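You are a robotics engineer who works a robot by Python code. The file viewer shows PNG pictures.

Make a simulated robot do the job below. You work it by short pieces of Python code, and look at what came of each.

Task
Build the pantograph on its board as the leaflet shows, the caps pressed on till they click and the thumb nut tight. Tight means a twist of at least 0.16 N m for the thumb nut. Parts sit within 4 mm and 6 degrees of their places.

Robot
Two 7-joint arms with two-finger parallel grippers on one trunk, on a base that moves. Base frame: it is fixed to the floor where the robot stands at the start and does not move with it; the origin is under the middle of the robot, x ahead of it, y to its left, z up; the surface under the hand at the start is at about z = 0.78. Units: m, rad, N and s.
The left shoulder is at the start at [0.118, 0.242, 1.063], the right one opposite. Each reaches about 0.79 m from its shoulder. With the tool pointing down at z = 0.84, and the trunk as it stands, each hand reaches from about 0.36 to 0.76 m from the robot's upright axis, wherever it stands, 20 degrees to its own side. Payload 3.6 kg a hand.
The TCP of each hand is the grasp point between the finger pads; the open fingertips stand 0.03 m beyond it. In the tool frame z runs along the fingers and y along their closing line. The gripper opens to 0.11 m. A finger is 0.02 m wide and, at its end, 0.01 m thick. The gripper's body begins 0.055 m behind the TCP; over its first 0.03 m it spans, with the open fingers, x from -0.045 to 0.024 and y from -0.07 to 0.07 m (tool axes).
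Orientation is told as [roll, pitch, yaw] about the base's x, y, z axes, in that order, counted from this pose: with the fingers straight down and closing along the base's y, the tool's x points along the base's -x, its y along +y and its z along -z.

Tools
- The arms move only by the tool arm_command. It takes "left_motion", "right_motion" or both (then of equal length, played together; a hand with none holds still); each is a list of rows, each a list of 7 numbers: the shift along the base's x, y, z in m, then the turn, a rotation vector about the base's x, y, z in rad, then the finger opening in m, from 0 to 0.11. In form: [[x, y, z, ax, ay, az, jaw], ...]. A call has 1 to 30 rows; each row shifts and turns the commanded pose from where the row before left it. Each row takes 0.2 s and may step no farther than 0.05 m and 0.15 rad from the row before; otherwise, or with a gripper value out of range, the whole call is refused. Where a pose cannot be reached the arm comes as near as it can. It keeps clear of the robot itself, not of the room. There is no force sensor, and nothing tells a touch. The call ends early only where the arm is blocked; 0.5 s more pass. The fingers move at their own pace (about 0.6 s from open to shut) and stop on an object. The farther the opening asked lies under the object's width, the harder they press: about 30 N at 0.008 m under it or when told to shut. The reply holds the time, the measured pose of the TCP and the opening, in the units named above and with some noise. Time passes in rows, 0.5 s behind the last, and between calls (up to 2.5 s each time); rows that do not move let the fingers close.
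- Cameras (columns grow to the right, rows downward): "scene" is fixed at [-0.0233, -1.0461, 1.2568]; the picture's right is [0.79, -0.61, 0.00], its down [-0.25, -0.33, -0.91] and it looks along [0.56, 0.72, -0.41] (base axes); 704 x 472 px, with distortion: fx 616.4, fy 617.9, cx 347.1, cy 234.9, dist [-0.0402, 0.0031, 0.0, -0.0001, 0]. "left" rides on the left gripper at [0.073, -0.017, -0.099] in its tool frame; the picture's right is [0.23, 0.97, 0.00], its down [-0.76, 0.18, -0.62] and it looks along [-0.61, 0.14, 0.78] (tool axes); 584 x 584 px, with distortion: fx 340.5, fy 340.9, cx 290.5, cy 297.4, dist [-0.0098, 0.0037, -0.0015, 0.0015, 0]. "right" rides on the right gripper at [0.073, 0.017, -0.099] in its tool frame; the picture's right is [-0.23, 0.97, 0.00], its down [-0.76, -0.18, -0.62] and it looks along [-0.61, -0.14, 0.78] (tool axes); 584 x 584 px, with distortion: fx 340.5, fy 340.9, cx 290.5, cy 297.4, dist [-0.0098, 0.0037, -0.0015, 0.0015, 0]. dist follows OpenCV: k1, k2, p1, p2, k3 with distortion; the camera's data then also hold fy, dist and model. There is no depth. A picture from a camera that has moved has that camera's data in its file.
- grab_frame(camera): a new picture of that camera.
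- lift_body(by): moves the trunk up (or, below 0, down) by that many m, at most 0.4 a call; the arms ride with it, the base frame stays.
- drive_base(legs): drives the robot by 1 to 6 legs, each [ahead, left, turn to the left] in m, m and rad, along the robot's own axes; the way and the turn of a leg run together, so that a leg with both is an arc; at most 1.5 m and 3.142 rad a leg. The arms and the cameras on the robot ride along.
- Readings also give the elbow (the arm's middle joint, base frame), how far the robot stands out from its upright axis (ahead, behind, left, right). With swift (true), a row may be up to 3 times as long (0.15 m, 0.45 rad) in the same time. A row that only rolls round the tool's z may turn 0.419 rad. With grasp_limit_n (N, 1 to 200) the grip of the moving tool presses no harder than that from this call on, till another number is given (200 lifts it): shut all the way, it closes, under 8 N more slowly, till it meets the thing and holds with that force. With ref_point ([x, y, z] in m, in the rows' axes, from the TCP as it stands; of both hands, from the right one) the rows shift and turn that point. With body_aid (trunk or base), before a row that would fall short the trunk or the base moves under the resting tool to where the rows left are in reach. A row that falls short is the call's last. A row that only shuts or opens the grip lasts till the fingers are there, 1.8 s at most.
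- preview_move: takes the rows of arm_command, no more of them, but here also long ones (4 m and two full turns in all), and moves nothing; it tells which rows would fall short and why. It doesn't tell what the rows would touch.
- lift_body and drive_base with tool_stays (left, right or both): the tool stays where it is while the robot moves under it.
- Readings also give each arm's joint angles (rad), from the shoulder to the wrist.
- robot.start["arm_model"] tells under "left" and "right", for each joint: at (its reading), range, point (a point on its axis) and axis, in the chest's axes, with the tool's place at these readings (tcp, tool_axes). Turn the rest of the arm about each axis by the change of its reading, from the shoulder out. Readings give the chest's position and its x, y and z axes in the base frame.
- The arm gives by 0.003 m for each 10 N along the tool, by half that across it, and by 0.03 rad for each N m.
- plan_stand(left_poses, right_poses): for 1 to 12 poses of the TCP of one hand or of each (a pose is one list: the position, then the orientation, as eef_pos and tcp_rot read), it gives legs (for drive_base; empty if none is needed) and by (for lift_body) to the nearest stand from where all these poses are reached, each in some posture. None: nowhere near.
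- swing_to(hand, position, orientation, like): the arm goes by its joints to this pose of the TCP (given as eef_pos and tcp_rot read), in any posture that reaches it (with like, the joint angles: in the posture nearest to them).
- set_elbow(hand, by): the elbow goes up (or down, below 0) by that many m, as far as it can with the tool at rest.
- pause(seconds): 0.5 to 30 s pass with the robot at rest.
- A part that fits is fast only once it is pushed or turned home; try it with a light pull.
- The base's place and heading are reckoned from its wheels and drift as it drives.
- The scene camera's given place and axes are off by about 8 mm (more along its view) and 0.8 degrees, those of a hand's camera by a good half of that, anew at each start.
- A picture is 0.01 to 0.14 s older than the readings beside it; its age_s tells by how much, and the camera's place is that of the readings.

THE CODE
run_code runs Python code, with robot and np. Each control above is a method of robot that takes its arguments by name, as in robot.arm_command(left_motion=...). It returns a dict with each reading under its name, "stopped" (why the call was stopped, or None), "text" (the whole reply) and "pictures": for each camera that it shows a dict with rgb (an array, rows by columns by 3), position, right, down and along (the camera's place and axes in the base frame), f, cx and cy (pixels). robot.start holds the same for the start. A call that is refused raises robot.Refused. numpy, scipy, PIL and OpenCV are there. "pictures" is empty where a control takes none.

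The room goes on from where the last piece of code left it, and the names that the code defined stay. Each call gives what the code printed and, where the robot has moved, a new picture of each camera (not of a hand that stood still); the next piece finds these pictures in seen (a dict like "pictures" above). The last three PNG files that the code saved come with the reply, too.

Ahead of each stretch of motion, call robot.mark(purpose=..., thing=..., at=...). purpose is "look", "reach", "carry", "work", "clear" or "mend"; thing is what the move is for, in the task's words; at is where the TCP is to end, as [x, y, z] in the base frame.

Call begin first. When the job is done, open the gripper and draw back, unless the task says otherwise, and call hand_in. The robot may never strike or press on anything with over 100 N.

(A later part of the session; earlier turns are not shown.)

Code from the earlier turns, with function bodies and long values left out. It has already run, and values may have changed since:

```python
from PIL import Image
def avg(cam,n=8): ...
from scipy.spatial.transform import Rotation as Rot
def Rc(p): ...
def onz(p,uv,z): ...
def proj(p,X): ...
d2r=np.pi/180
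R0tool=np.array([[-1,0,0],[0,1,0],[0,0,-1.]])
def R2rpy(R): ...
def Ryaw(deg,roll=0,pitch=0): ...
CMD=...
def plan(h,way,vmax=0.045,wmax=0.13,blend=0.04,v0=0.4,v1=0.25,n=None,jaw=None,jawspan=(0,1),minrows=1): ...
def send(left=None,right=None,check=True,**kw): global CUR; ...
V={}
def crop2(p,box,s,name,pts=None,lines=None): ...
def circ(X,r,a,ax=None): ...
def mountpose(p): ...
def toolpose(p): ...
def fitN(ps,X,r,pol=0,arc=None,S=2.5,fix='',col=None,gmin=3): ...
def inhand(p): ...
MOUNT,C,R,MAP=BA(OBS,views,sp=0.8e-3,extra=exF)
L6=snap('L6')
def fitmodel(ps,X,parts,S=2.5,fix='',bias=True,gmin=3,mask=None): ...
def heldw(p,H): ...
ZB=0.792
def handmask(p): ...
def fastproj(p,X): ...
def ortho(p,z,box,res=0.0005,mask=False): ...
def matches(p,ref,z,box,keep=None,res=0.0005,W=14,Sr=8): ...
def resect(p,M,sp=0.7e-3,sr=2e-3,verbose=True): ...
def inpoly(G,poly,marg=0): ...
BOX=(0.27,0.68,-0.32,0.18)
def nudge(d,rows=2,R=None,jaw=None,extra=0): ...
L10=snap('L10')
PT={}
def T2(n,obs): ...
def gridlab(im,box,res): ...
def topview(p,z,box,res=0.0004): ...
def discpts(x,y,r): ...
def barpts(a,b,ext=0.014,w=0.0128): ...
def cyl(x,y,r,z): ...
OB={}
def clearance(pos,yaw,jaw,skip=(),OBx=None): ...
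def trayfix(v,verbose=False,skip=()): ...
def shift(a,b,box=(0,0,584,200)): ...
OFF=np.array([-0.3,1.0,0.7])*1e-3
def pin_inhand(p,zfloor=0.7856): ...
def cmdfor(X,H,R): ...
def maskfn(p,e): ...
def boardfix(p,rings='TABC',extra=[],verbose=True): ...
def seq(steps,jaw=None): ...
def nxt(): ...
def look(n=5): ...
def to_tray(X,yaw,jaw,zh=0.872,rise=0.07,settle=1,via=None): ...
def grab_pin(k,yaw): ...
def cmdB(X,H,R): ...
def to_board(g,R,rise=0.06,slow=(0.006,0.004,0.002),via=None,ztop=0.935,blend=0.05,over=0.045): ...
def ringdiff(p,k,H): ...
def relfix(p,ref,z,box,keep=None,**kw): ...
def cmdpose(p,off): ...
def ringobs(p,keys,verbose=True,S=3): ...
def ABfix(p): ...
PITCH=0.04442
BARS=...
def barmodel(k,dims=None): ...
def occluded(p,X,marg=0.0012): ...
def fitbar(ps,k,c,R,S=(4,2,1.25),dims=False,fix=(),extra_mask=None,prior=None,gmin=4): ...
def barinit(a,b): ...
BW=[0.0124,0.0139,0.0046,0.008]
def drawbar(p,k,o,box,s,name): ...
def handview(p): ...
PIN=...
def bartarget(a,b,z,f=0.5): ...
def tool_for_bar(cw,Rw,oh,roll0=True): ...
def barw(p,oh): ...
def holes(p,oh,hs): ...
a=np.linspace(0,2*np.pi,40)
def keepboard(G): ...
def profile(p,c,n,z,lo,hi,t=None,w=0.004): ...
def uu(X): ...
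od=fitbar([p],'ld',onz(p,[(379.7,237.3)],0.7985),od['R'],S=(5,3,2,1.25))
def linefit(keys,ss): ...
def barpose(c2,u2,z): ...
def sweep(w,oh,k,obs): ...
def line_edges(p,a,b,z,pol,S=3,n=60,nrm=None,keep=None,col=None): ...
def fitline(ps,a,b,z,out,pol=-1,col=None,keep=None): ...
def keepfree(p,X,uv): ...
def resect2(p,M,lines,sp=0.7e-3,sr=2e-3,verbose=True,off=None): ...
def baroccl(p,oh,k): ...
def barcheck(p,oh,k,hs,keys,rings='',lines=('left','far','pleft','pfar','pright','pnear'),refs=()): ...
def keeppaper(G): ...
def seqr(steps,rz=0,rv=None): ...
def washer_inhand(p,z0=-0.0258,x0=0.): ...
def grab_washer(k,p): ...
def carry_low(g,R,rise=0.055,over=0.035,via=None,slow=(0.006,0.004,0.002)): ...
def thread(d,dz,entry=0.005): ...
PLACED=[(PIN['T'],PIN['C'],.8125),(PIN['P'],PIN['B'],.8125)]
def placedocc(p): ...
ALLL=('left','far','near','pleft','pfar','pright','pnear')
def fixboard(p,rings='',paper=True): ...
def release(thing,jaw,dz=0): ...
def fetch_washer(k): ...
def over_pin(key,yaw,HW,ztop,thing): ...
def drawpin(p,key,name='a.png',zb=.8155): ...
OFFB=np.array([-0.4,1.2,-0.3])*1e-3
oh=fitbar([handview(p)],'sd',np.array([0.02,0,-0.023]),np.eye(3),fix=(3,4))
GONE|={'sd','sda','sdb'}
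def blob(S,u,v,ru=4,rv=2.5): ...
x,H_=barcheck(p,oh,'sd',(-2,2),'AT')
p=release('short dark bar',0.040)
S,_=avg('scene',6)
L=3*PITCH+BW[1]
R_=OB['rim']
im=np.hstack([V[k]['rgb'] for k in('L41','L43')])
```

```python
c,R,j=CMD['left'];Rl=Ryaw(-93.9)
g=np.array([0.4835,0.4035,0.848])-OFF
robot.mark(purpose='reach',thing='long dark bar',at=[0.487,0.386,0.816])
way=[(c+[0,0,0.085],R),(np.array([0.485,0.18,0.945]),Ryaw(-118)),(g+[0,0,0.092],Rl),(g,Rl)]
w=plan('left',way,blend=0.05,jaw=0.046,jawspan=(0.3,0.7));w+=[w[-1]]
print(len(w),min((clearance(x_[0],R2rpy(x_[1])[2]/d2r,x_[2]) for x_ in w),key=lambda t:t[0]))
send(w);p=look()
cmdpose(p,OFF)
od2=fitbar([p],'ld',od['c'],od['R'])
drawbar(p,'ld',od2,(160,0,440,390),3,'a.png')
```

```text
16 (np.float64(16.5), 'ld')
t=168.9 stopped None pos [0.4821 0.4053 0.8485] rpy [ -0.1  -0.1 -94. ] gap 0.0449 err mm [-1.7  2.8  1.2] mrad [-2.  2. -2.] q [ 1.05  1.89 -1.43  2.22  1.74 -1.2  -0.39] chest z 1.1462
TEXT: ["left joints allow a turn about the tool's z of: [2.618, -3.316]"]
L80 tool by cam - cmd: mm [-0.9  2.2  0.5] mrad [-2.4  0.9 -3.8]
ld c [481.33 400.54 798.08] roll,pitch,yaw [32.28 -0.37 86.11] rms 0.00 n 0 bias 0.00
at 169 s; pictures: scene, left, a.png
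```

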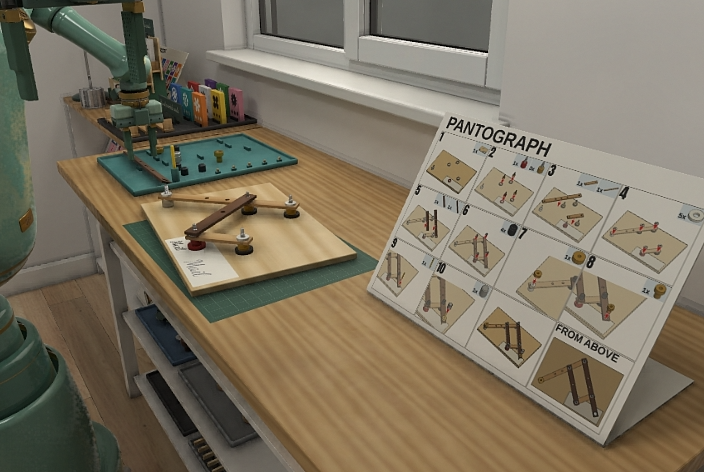

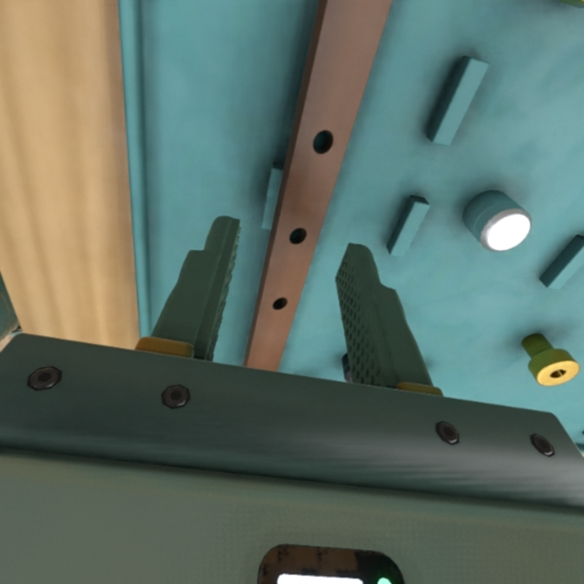

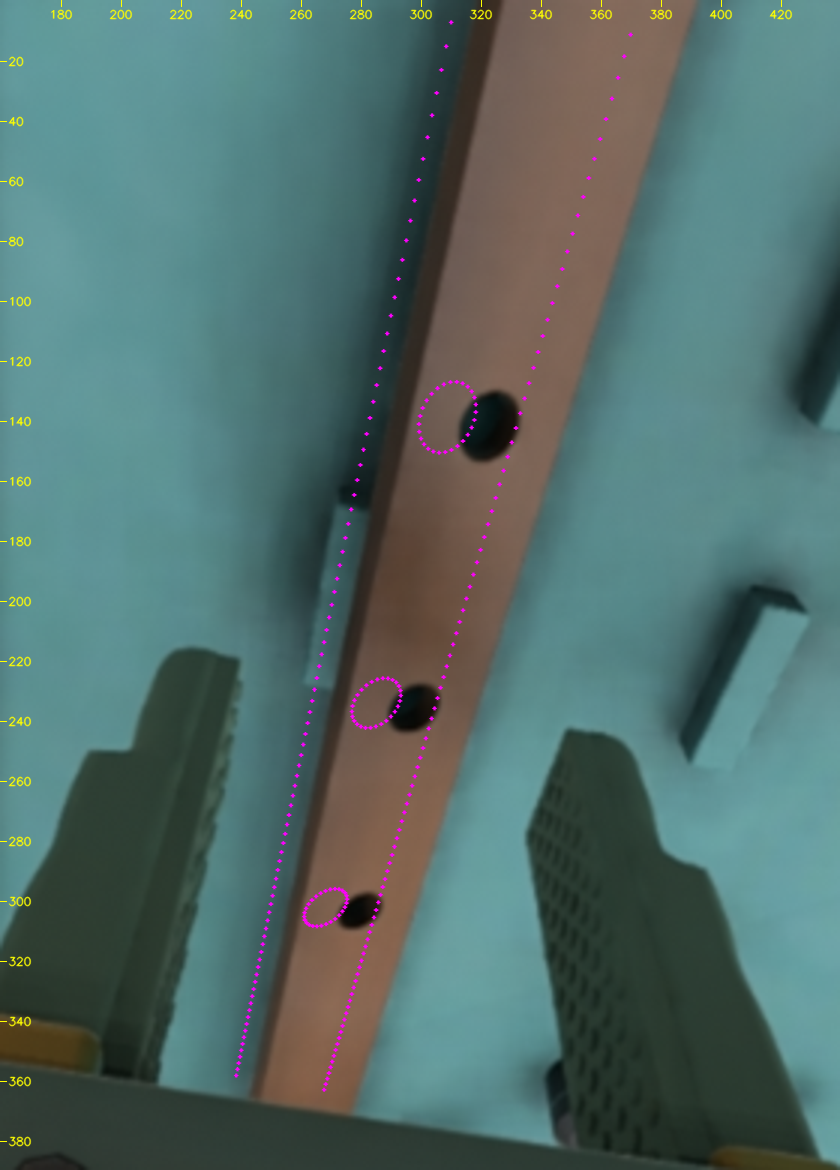

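```python
mountpose(p)
cmdpose(p,np.array([-0.0011,0.0022,0.0007]))
R_=Rot.from_euler('xyz',[25*d2r,0,86.1*d2r]).as_matrix()
od2=fitbar([p],'ld',od['c']+[0.0068,0,-0.001],R_,S=(5,3,2,1.25))
for t in(-1,1):
    for z in(0,-0.006): print(t,z,od2['c']+od2['R']@[0,t*0.0124,z])
drawbar(p,'ld',od2,(160,0,440,390),3,'a.png')
crop2(p,(250,145,310,245),10,'b.png')
for uv in[(271.3,168.3),(283,170),(261.3,227.5),(270,229)]: print(uv,onz(p,uv,0.7945))
for uv in[(413.5,200),(429,203.5),(390.5,255),(404,255.5)]: print(uv,onz(p,uv,0.7945))
```

```text
ld c [486.44 401.8  798.6 ] roll,pitch,yaw [27.56 -1.27 86.55] rms 0.22 n 269 bias -0.04 
-1 0 [0.4974 0.4013 0.7929]
-1 -0.006 [0.4947 0.4015 0.7876]
1 0 [0.4755 0.4023 0.8043]
1 -0.006 [0.4727 0.4026 0.799 ]
(271.3, 168.3) [0.47   0.4307 0.7945]
(283, 170) [0.4752 0.4308 0.7945]
(261.3, 227.5) [0.4687 0.4015 0.7945]
(270, 229) [0.473  0.4013 0.7945]
(413.5, 200) [0.5371 0.4268 0.7945]
(429, 203.5) [0.5449 0.4263 0.7945]
(390.5, 255) [0.5368 0.3965 0.7945]
(404, 255.5) [0.5438 0.3973 0.7945]
at 169 s; pictures: a.png, b.png
```

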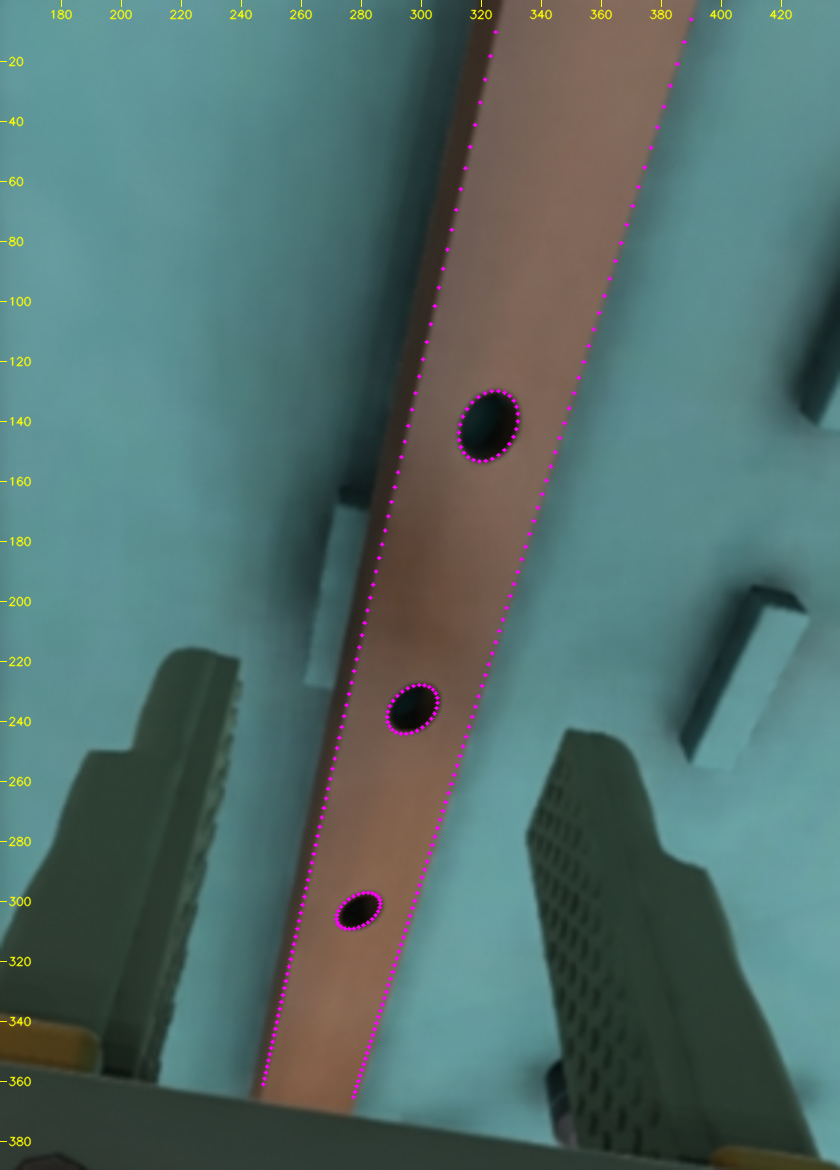

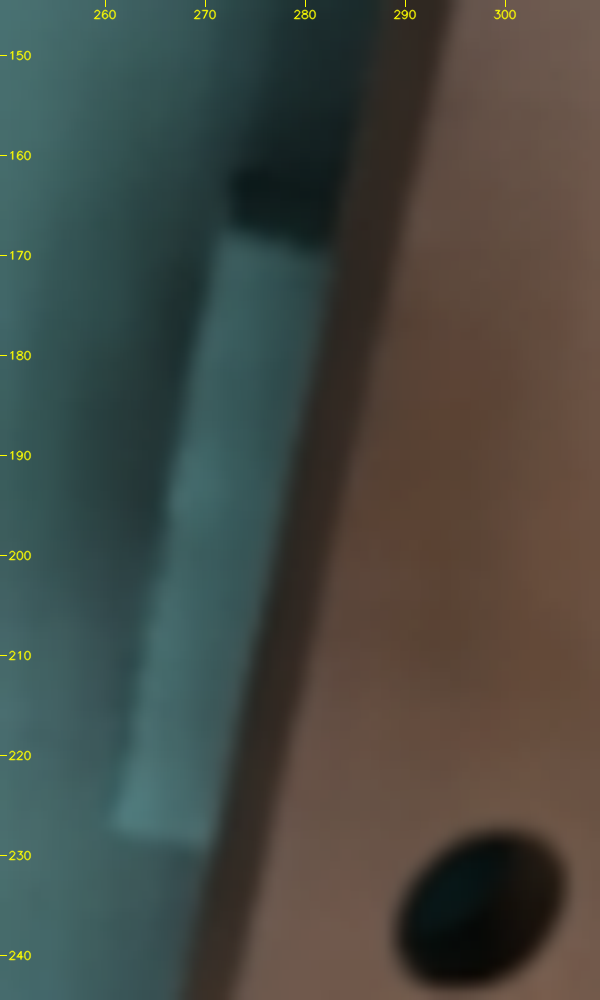

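```python
print(MAP.keys(),PT.keys())
S,_=avg('scene',8)
crop2(S,(110,140,180,190),15,'s1.png')
print([ (k,np.round(v['cmd'][0],3).tolist(),round(R2rpy(v['cmd'][1])[2]/d2r)) for k,v in V.items() if 'cmd' in v and v['cmd'][0][1]>0.15 and v['cmd'][0][2]>0.87])
```

```text
dict_keys(['b1top', 'b2top', 'cap4', 'ld0', 'ld1', 'ld2', 'ld3', 'll0', 'll1', 'll2', 'll3', 'sda', 'sdb', 'sla', 'slb', 'sleeve', 'w1', 'w2', 'w3', 'w4', 'w5', 'cap1', 'cap3', 'cap2']) dict_keys(['cap1', 'cap3', 'cap2', 'weight', 'nut', 'pencil top', 'b1', 'b2', 'b3', 'cap4'])
[('L1', [0.46, 0.267, 1.126], -30), ('L2', [0.6, 0.43, 1.0], -65), ('L3', [0.684, 0.5, 0.885], -93), ('L4', [0.636, 0.446, 0.872], -93), ('L11', [0.507, 0.346, 0.872], -25), ('L11b', [0.507, 0.346, 0.872], -25), ('L18', [0.573, 0.382, 0.871], -115), ('L24', [0.719, 0.337, 0.871], -70)]
at 169 s; pictures: s1.png
```

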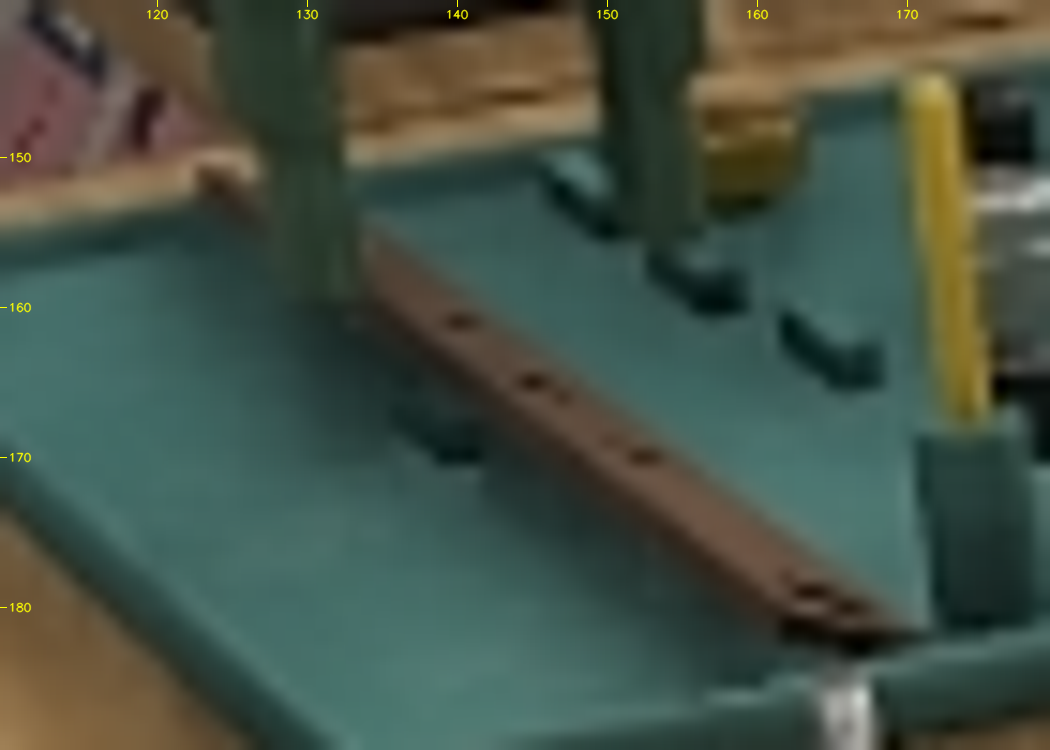

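```python
ims=[topview(V[k],0.799,(0.39,0.58,0.22,0.58),0.0005) for k in('L1','L2')]
Image.fromarray(np.vstack(ims)).resize((ims[0].shape[1]*3//2,ims[0].shape[0]*3),Image.BICUBIC).save('a.png')
# relative height checks in current view
ow=fitN([p],[0.5765,0.4232,0.808],0.0095,pol=0,S=6,fix='z');print('weight',ow['X'],ow['r'],ow['rms'])
os_=fitN([p],[0.6555,0.342,0.8135],0.012,pol=0,S=6,fix='z');print('sleeve',os_['X'],os_['r'],os_['rms'])
crop2(p,(440,170,584,400),4,'b.png',lines=[proj(p,circ(q['X'],q['r'],a)) for q in(ow,os_)])
```

```text
weight [0.5792 0.4239 0.808 ] 0.00901086945441833 0.18939084779935894
sleeve [0.6582 0.3425 0.8135] 0.011668041232738898 0.26898046503800654
at 169 s; pictures: a.png, b.png
```

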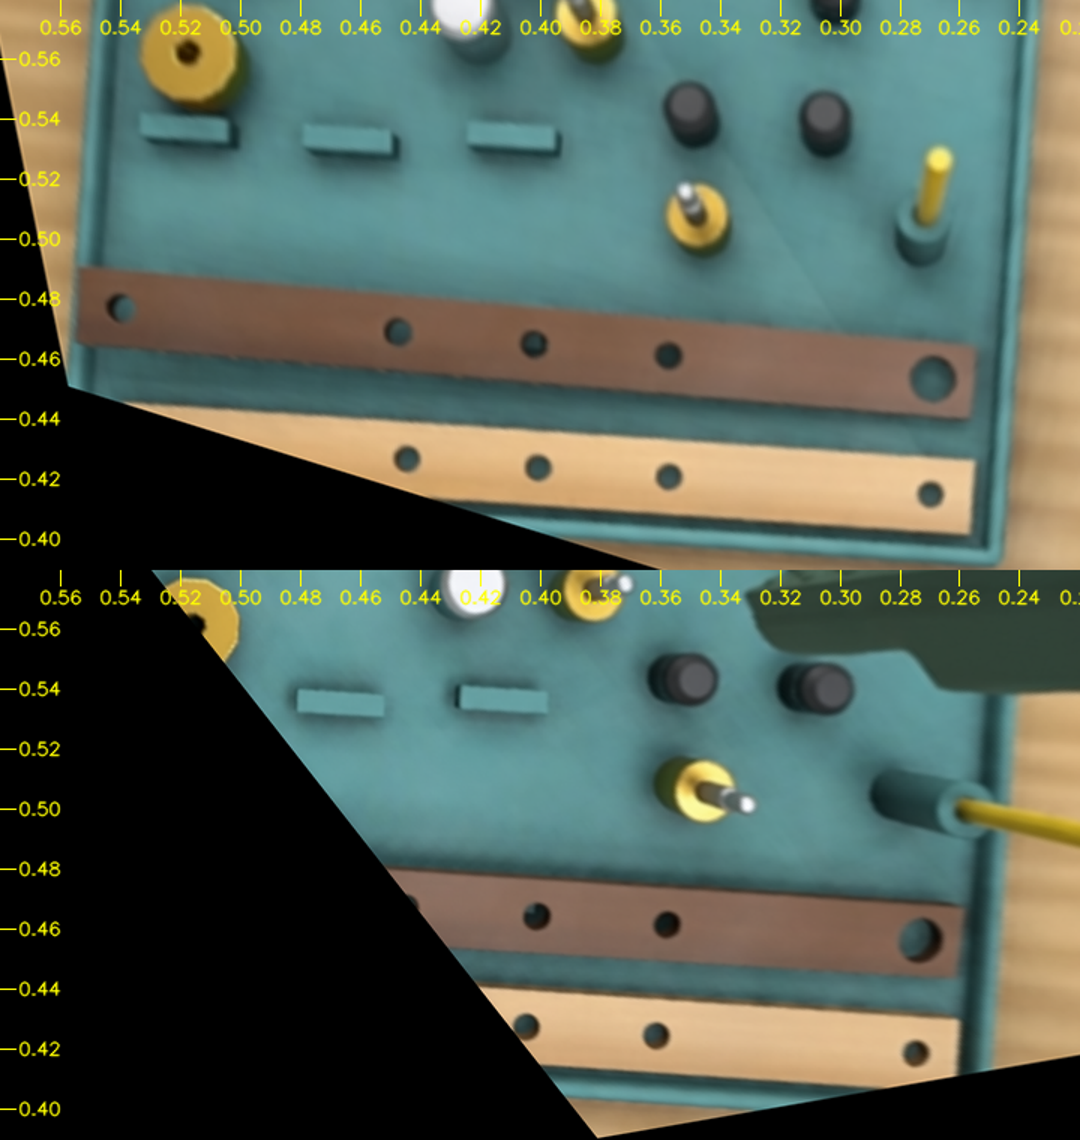

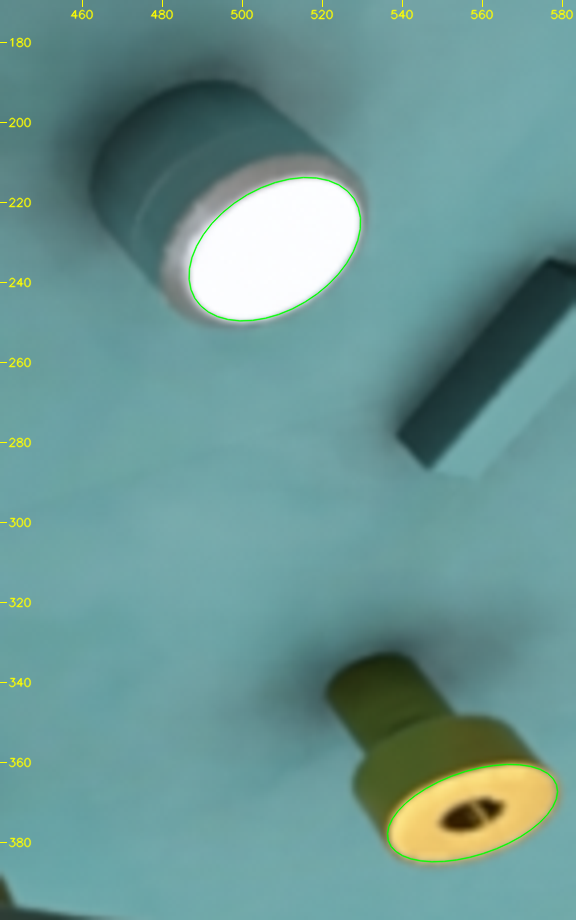

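```python
O_=np.array([-0.0011,0.0022,0.0007]);Rl=Ryaw(-93.5)
robot.mark(purpose='mend',thing='long dark bar',at=[0.5025,0.406,0.8275])
g0=np.array([0.4885,0.407,0.8275])-O_;g1=np.array([0.5028,0.4062,0.8275])-O_
w=plan('left',[(g0+[0,0,0.008],Rl),(g0,Rl)],vmax=0.012,blend=0.004,jaw=0.042,jawspan=(0,0.5))
w+=[(g0+(g1-g0)*f,Rl,0.042) for f in(0.35,0.7,1,1)]
g2=np.array([0.4905,0.396,0.829])-O_
w+=[(g1+(g2-g1)*f,Rl,0.042) for f in(0.5,1,1)]
send(w);p=look()
cmdpose(p,O_)
```

```text
t=171.1 stopped None pos [0.4905 0.3954 0.83  ] rpy [  0.   -0.1 -93.5] gap 0.0421 err mm [-1.1  1.6  1.7] mrad [-2.  0. -0.] q [ 1.02  1.82 -1.43  2.18  1.69 -1.18 -0.35] chest z 1.1462
TEXT: ["left joints allow a turn about the tool's z of: [2.618, -3.316]"]
L81 tool by cam - cmd: mm [-1.4  1.9  0.7] mrad [-1.9  1.3  0. ]
at 171 s; pictures: scene, left
```

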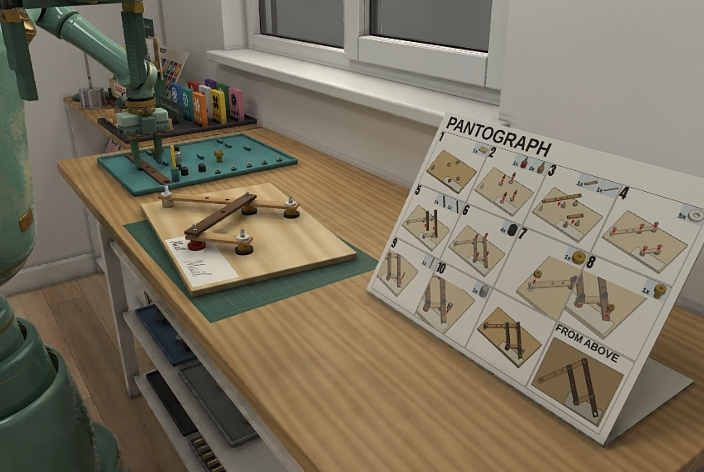

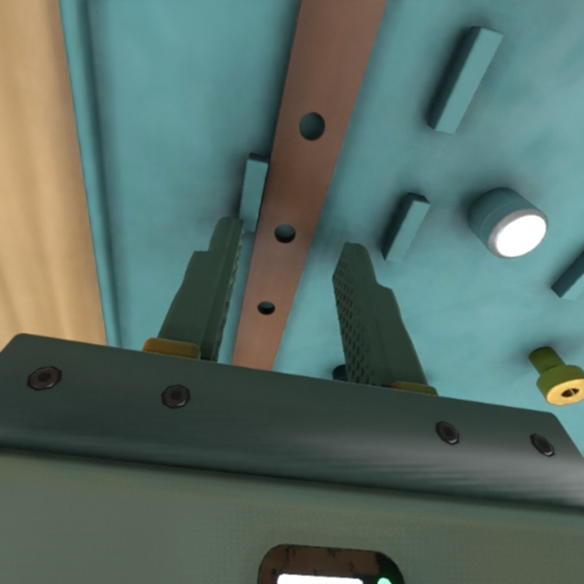

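```python
X0=onz(p,(285,233),0.7935);X1=onz(p,(312,126),0.7935);X2=onz(p,(266,308),0.7935);print(X0,X1,X2)
yw=np.arctan2(*(X1-X2)[1::-1]);R_=Rot.from_euler('xyz',[0,0,yw]).as_matrix()
od3=fitbar([p],'ld',X0,R_,S=(4,2,1.25))
od4=fitbar([p],'ld',od3['c'],Rot.from_euler('xyz',[0,Rot.from_matrix(od3['R']).as_euler('xyz')[1],yw]).as_matrix(),S=(2,1.25),fix=(3,))
drawbar(p,'ld',od4,(160,0,440,390),3,'a.png')
for uv in[(247,158),(269,162),(238.5,228),(255,232)]: print(uv,onz(p,uv,0.795))
S,_=avg('scene',8)
crop2(S,(110,140,180,190),15,'s1.png')
```

```text
[0.4871 0.4011 0.7935] [0.4898 0.4451 0.7935] [0.4843 0.3567 0.7935]
ld c [486.92 400.98 793.62] roll,pitch,yaw [ 6.08 -1.78 86.52] rms 0.29 n 216 bias -0.28 
ld c [487.06 400.52 792.75] roll,pitch,yaw [-0.   -0.24 86.53] rms 0.22 n 205 bias -0.11 
(247, 158) [0.4679 0.4305 0.795 ]
(269, 162) [0.4762 0.4304 0.795 ]
(238.5, 228) [0.4669 0.4009 0.795 ]
(255, 232) [0.4741 0.4002 0.795 ]
at 171 s; pictures: a.png, s1.png
```

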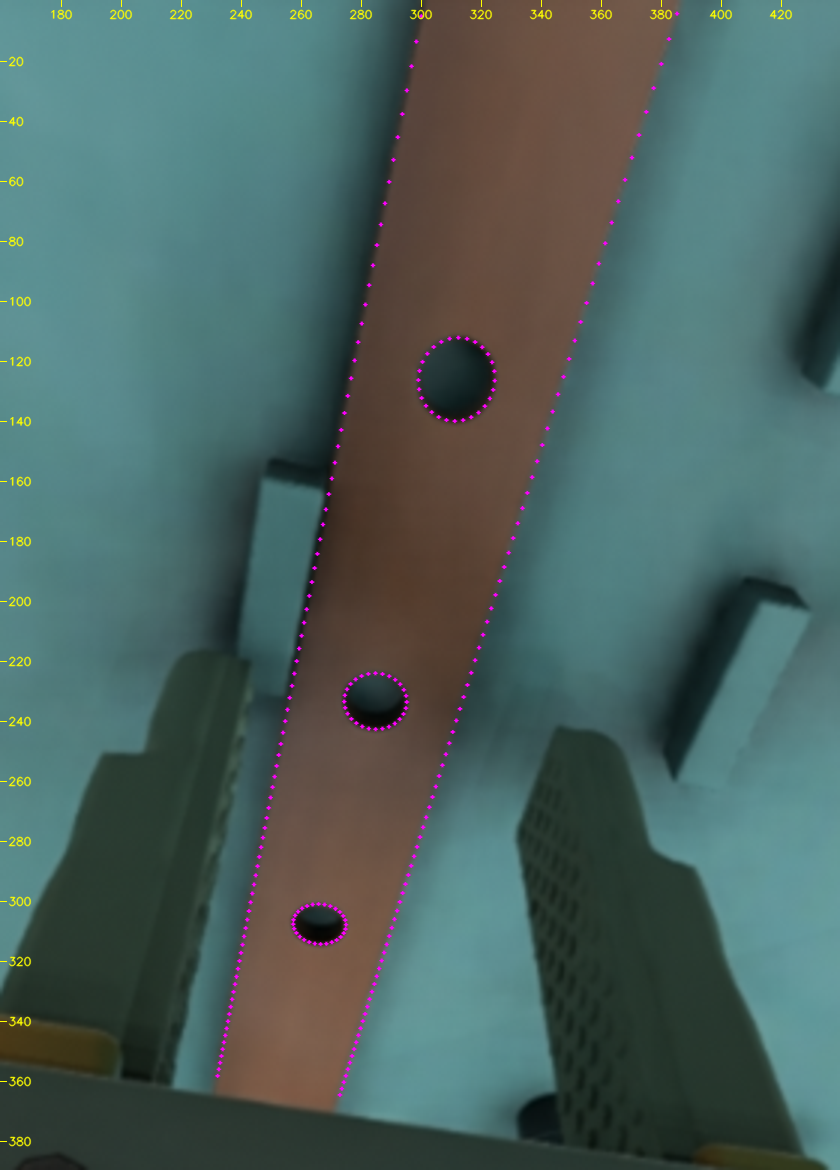

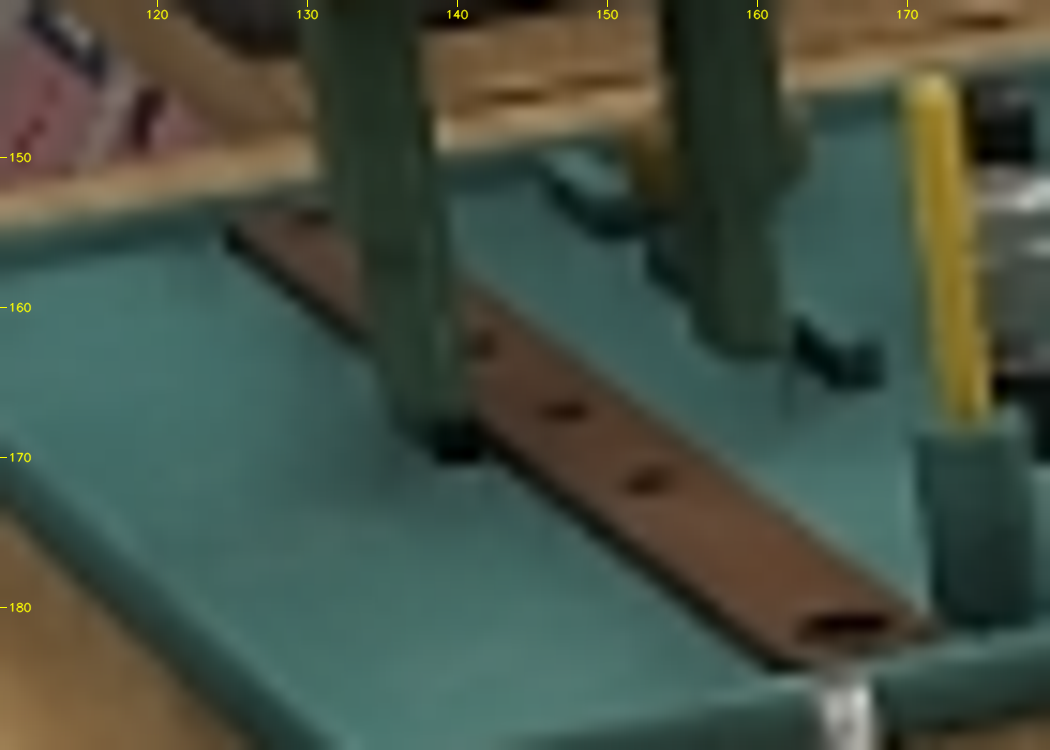

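```python
Rl=Ryaw(-93.5);RH=Rl@R0tool.T
g=od4['c']+RH@np.array([0.0148,0,0.0245])+[0.0005,0,0];print(g)
robot.mark(purpose='reach',thing='long dark bar',at=list(g))
gc=g-O_
w=[(gc+[0.0005,0.001,0.010],Rl,0.039),(gc+[0,0,0.006],Rl,0.036),(gc+[0,0,0.002],Rl,0.034),(gc,Rl,0.034),(gc,Rl,0.017),(gc,Rl,0.017)]
send(w);p=look()
Rf=Rot.from_euler('z',np.pi).as_matrix()
oh=fitbar([handview(p)],'ld',np.array([-0.0148,0,-0.0245]),Rf,fix=(3,4))
oo=fitbar([handview(p)],'ld',oh['c'],oh['R'],fix=(3,))
drawbar(handview(p),'ld',oh,(180,0,420,400),3,'a.png')
```

```text
[0.4867 0.3857 0.8173]
t=172.9 stopped None pos [0.486  0.385  0.8184] rpy [ -0.2   0.  -93.6] gap 0.0241 err mm [-1.8  1.5  1.8] mrad [ 0.  3. -2.] q [ 1.    1.78 -1.44  2.18  1.64 -1.17 -0.3 ] chest z 1.1462
TEXT: ["left joints allow a turn about the tool's z of: [2.618, -3.142]"]
L82 tool by cam - cmd: mm [-0.4  2.3  1.5] mrad [-1.6  2.2 -2.7]
ld c [-15.17   0.15 -24.9 ] roll,pitch,yaw [  0.     0.   179.99] rms 0.26 n 130 bias -0.04 
ld c [-15.24   0.12 -24.7 ] roll,pitch,yaw [  -0.     -0.28 -179.97] rms 0.24 n 130 bias -0.07
at 173 s; pictures: scene, left, a.png
```

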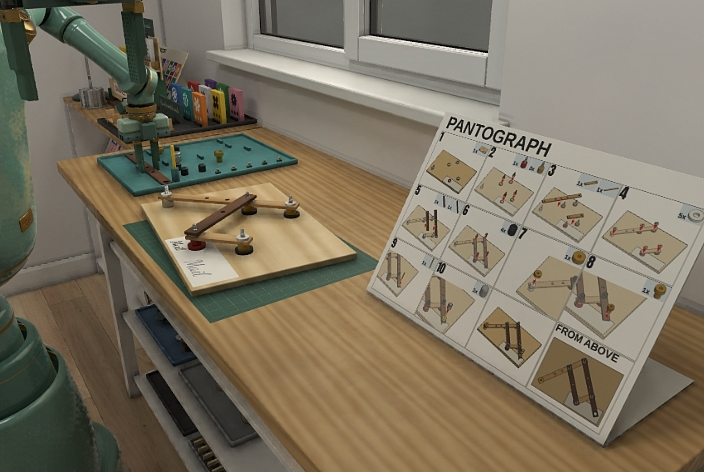

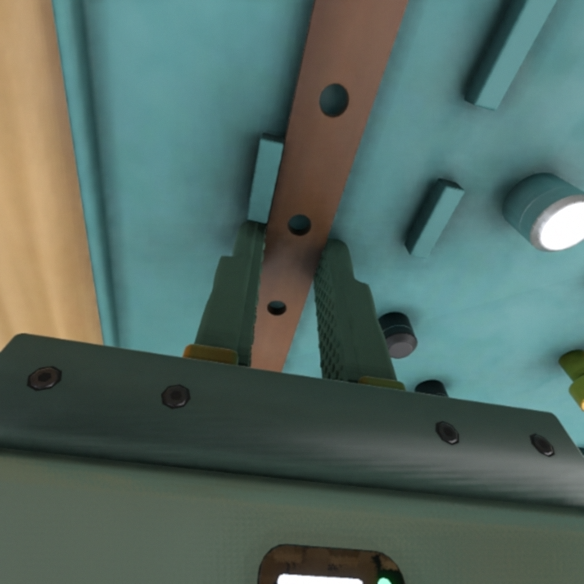

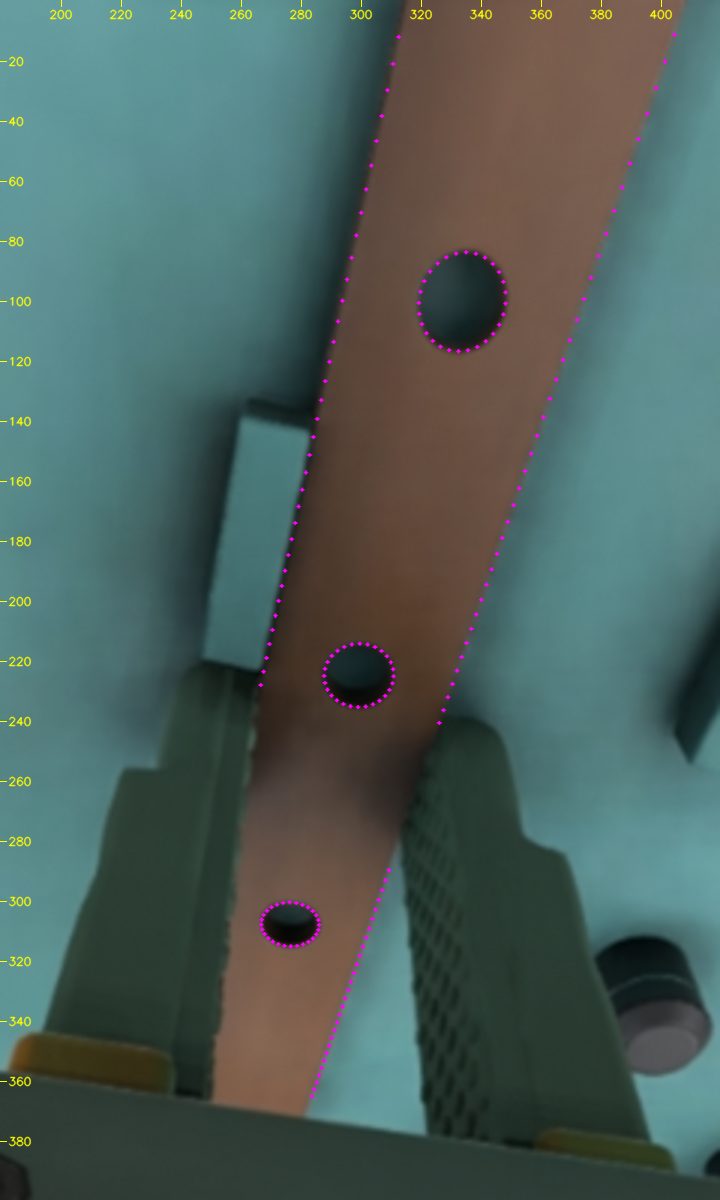

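```python
GONE|={'ld'}
PB=np.array([0.5867,-0.0876]);PIN['B']=PB
cw,Rw=bartarget(PIN['C'],PB,0.8475,f=0.25);print(cw,Rot.from_matrix(Rw).as_euler('xyz')/d2r)
tp,Rt=tool_for_bar(cw,Rw,oh);gc=tp-np.array([-0.0008,0.0012,0.0]);print(gc,R2rpy(Rt)/d2r)
c,R,j=CMD['left']
w0=[(c+[0.0002,0,dz],R,j) for dz in(0.003,0.009,0.02)]
sv=CMD['left'];CMD['left']=list(w0[-1])
g1=gc+[0,0,0.012]
w=plan('left',[(c+[0,0,0.125],R),(np.array([0.49,0.15,0.945]),Ryaw(-118)),(g1+[0,0,0.035],Rt),(g1,Rt)],blend=0.035,v0=0.35,v1=0.15)
CMD['left']=sv
w=w0+w
for s in(0.006,0.004,0.002,0): w.append((w[-1][0]-[0,0,s],Rt,j))
obs={k:(*PIN[k],0.005,0.838) for k in 'PABTC'};obs['pencil']=(0.5075,0.2703,0.005,0.872)
print(len(w),sweep(w,oh,'ld',obs),sweep(w[:-5],oh,'ld',obs),sweep(w[7:],oh,'ld',{'pencil':obs['pencil']}))
robot.mark(purpose='carry',thing='long dark bar',at=list(tp-[0,0,0.022]))
send(w);p=look()
oh2=fitbar([handview(p)],'ld',oh['c'],oh['R'],fix=(3,4))
oo=fitbar([handview(p)],'ld',oh['c'],oh['R'],fix=(3,))
drawbar(handview(p),'ld',oh,(180,0,420,400),3,'a.png')
```

```text
[ 0.4696 -0.1516  0.8475] [ 0.      0.     28.6387]
[ 0.457  -0.1599  0.8724] [   0.        0.     -151.3505]
24 (np.float64(0.0035000000000000586), 'B', 22) (np.float64(0.008912331102451494), 'pencil', 0) (np.float64(0.04028941271011749), 'pencil', 0)
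t=177.8 stopped None pos [ 0.4559 -0.1594  0.8731] rpy [  -0.2   -0.1 -151.7] gap 0.0241 err mm [-1.1  0.5  0.7] mrad [ 2.  3. -5.] q [ 1.27 -0.01 -1.08  1.22  1.76 -2.28 -0.26] chest z 1.1492
TEXT: ["left joints allow a turn about the tool's z of: [2.793, -3.316]"]
L83 tool by cam - cmd: mm [-0.5  0.1 -0.6] mrad [ 2.7  1.9 -2.7]
ld c [-14.62   0.26 -28.04] roll,pitch,yaw [  0.     0.   179.84] rms 0.08 n 12 bias 0.00 
ld c [-13.33   0.64 -30.09] roll,pitch,yaw [ -0.01   3.29 179.51] rms 0.13 n 13 bias -0.00
at 178 s; pictures: scene, left, a.png
```

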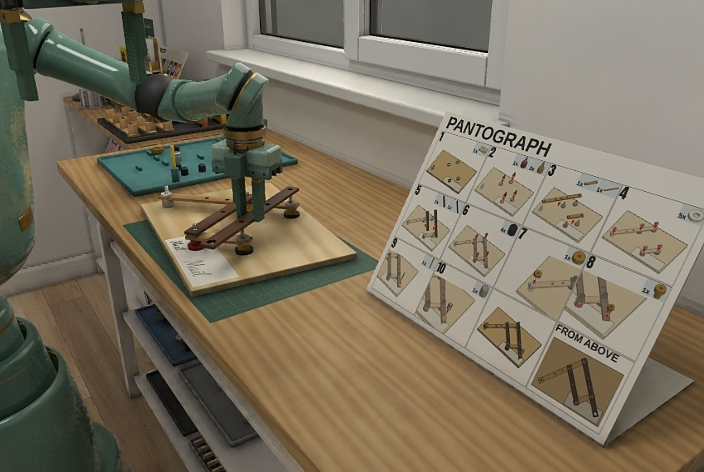

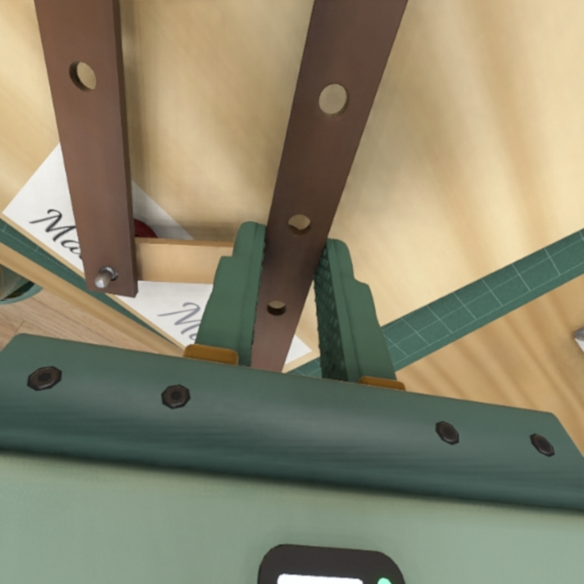

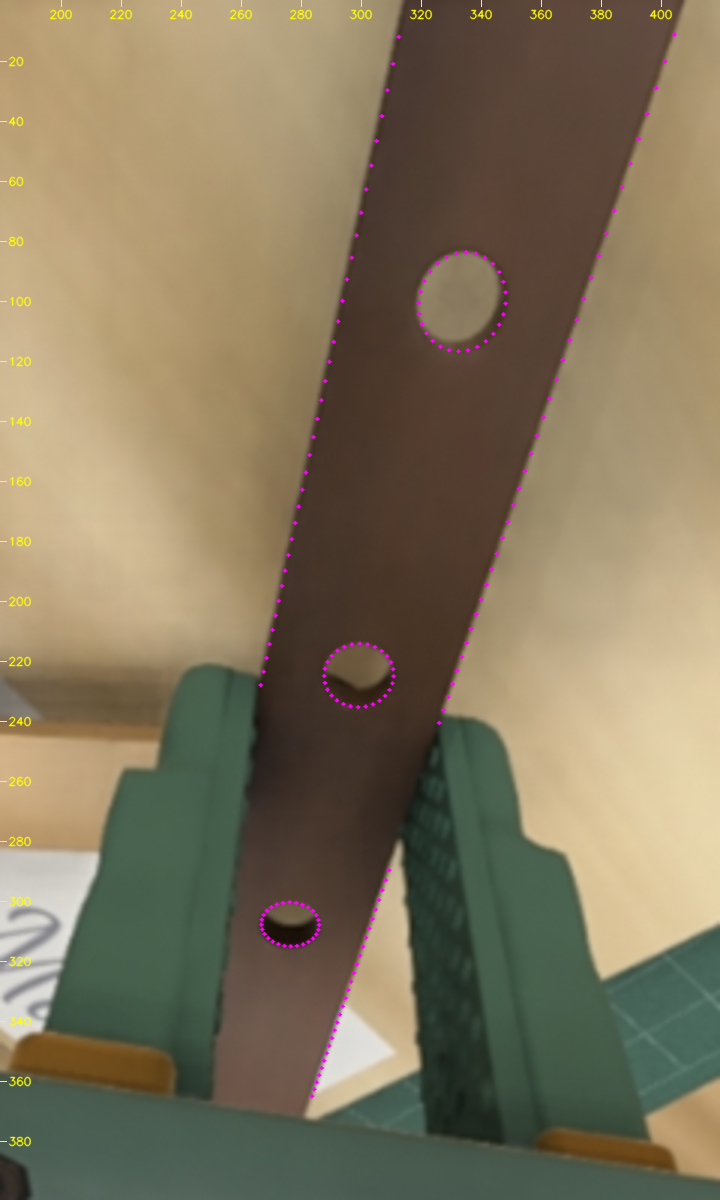

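```python
def barcheck2(p,oh,k,hs,keys,paper=True):
    baroccl(p,oh,k);o1=p['occ'];placedocc(p);o2=p['occ'];p['occ']=lambda X,uv:o1(X,uv)|o2(X,uv)
    if 'prior' not in p: cmdpose(p,OFFB);p['prior']=(np.array(p['position']),Rc(p))
    M=[]
    if paper:
        for ref in (L6,L10): M+=[m for m in matches(p,ref,ZB,BOX,keeppaper) if not p['occ'](np.array([m[0]]),None)[0]]
    resect2(p,M,ALLL)
    H_=holes(p,oh,hs);P_=np.array([PIN[k_] for k_ in keys]);D=P_-H_[:,:2]
    t=toolpose(p)[0];rel=H_[:,:2]-t[:2];A=np.zeros((2*len(hs),3));A[0::2,0]=1;A[1::2,1]=1;A[0::2,2]=-rel[:,1];A[1::2,2]=rel[:,0]
    x=np.linalg.lstsq(A,D.ravel(),rcond=None)[0]
    print('hole z',np.round(H_[:,2],4),'pin-hole mm',np.round(D*1e3,2).tolist(),'move',np.round(x*1e3,2))
    return x,H_
x,H_=barcheck2(p,oh,'ld',(3,-1),'BC')
crop2(p,(80,255,135,305),12,'a.png',lines=[proj(p,circ([*PIN['T'],z],r_,a)) for z,r_ in((.835,.002),(.8255,.0045))])
S,_=avg('scene',8)
HH=holes(p,oh,(3,1,0,-1,-3))
off=np.array([-1.7,2.1])
crop2(S,(185,175,310,262),9,'s1.png',pts=[proj(S,X)+off for X in HH])
print([proj(S,X) for X in HH])
crop2(p,(305,70,365,130),12,'b.png',lines=[proj(handview(p),circ(oh['c']+oh['R'][:,0]*PITCH,0.0046,a))])
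```

```text
pts 11 med 0.17 [('near', 27, 0.84, 0.15), ('pleft', 83, 0.01, 0.06), ('pfar', 19, -0.02, 0.09), ('pnear', 51, -0.39, 0.1)] | tool-cmd [-0.93  1.05  0.16] [-0.4  6.2 -5.2] sd [0.22 0.43 0.47 1.49 1.76 1.25]
hole z [0.8468 0.8478] pin-hole mm [[0.11, 0.95], [0.29, -0.01]] move [0.35 0.2  5.24]
[array([292.1125, 187.5729]), array([268.8804, 202.5881]), array([256.0839, 210.8643]), array([242.3926, 219.7237]), array([211.9337, 239.4495])]
at 178 s; pictures: a.png, s1.png, b.png
```

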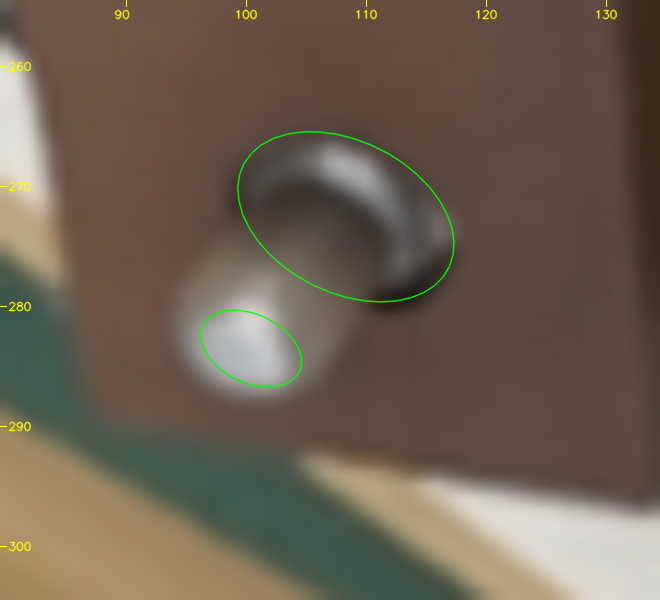

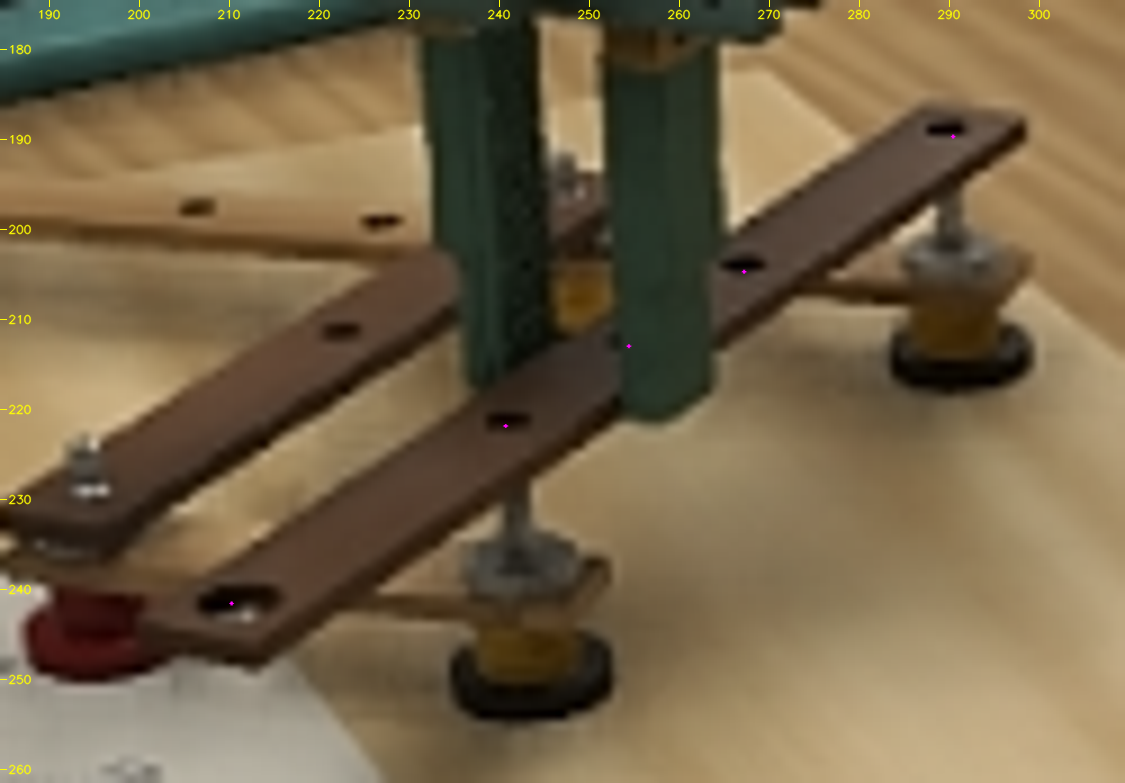

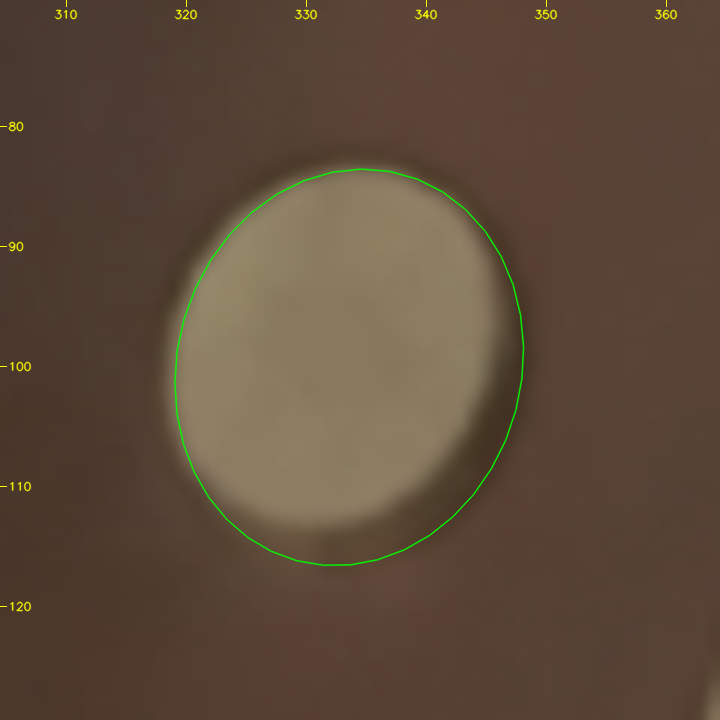

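```python
S,_=avg('scene',16)
def stemu(S,u,v0,v1,hw=4):
    im=S['f32'];out=[]
    for v in range(v0,v1+1):
        us=np.arange(int(round(u))-hw,int(round(u))+hw+1);row=im[v,us];ch=(row[:,0]-row[:,2])/row.sum(1)
        bg=np.linspace(ch[0],ch[-1],len(us));w_=np.clip(bg-ch,0,None);out.append((w_*us).sum()/w_.sum())
    return np.array(out)
for k,u_,v0,v1,uvh,X in(('B',290,196,199,(289.5,188.8),HH[0]),('C',242,228,232,(240.9,221.2),HH[3])):
    su=stemu(S,u_,v0,v1);b=blob(S,*uvh,ru=4,rv=2.2)
    A_=proj(S,np.array([[*PIN[k],0.825],[*PIN[k],0.85]]));sl=(A_[1,0]-A_[0,0])/(A_[1,1]-A_[0,1])
    ax=np.mean(su+sl*(b[1]-np.arange(v0,v1+1)));mmpp=np.dot(X-S['position'],S['along'])/616*1e3
    print(k,su,b,'axis at hole',ax,'pin-hole right mm %.2f'%((ax-b[0])*mmpp),'resid',b-proj(S,X),'pred %.2f'%((proj(S,np.r_[PIN[k],X[2]])-proj(S,X))[0]*mmpp))
```

```text
B [292.166  289.8936 289.0477 289.5898] [289.6825 188.7771] axis at hole 289.83784618403627 pin-hole right mm 0.30 resid [-2.43    1.2042] pred -0.43
C [244.4104 244.2527 242.5319 241.234  241.6833] [240.8333 221.2126] axis at hole 242.160294287034 pin-hole right mm 2.26 resid [-1.5592  1.4889] pred 0.26
at 178 s; pictures: none, as the robot has not moved
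```

```python
send(seqr([[0.0005,0.0,-0.003],[0,0,-0.003],[0,0,-0.004],[0,0,-0.004],[0,0,0]],rz=0.0045));p=look()
x,H_=barcheck2(p,oh,'ld',(3,-1),'BC')
crop2(p,(255,285,300,325),16,'a.png',lines=[proj(p,circ([*PIN['C'],z],r_,a)) for z,r_ in((.835,.002),)]+[proj(p,circ(H_[1],0.0045,a))])
S,_=avg('scene',12)
crop2(S,(225,180,310,250),13,'s1.png')
```

```text
t=179.3 stopped None pos [ 0.4575 -0.1579  0.8596] rpy [  -0.2   -0.2 -151.1] gap 0.0241 err mm [0.  2.  1.2] mrad [1. 5. 0.] q [ 1.25 -0.01 -1.08  1.2   1.71 -2.24 -0.29] chest z 1.1492
TEXT: ["left joints allow a turn about the tool's z of: [2.618, -3.316]"]
L84 tool by cam - cmd: mm [-0.1  0.8  0.3] mrad [3.  4.  1.8]
pts 8 med 0.23 [('near', 16, 0.95, 0.09), ('pleft', 44, 0.02, 0.04), ('pfar', 21, -0.07, 0.08), ('pnear', 38, -0.33, 0.05)] | tool-cmd [-0.83  1.58 -0.33] [ 1.4  4.9 -0.8] sd [0.17 0.42 0.37 1.42 1.39 1.41]
hole z [0.8326 0.8333] pin-hole mm [[0.11, -0.79], [-0.47, -0.36]] move [-0.28 -0.38 -3.72]
at 179 s; pictures: scene, left, a.png, s1.png
```

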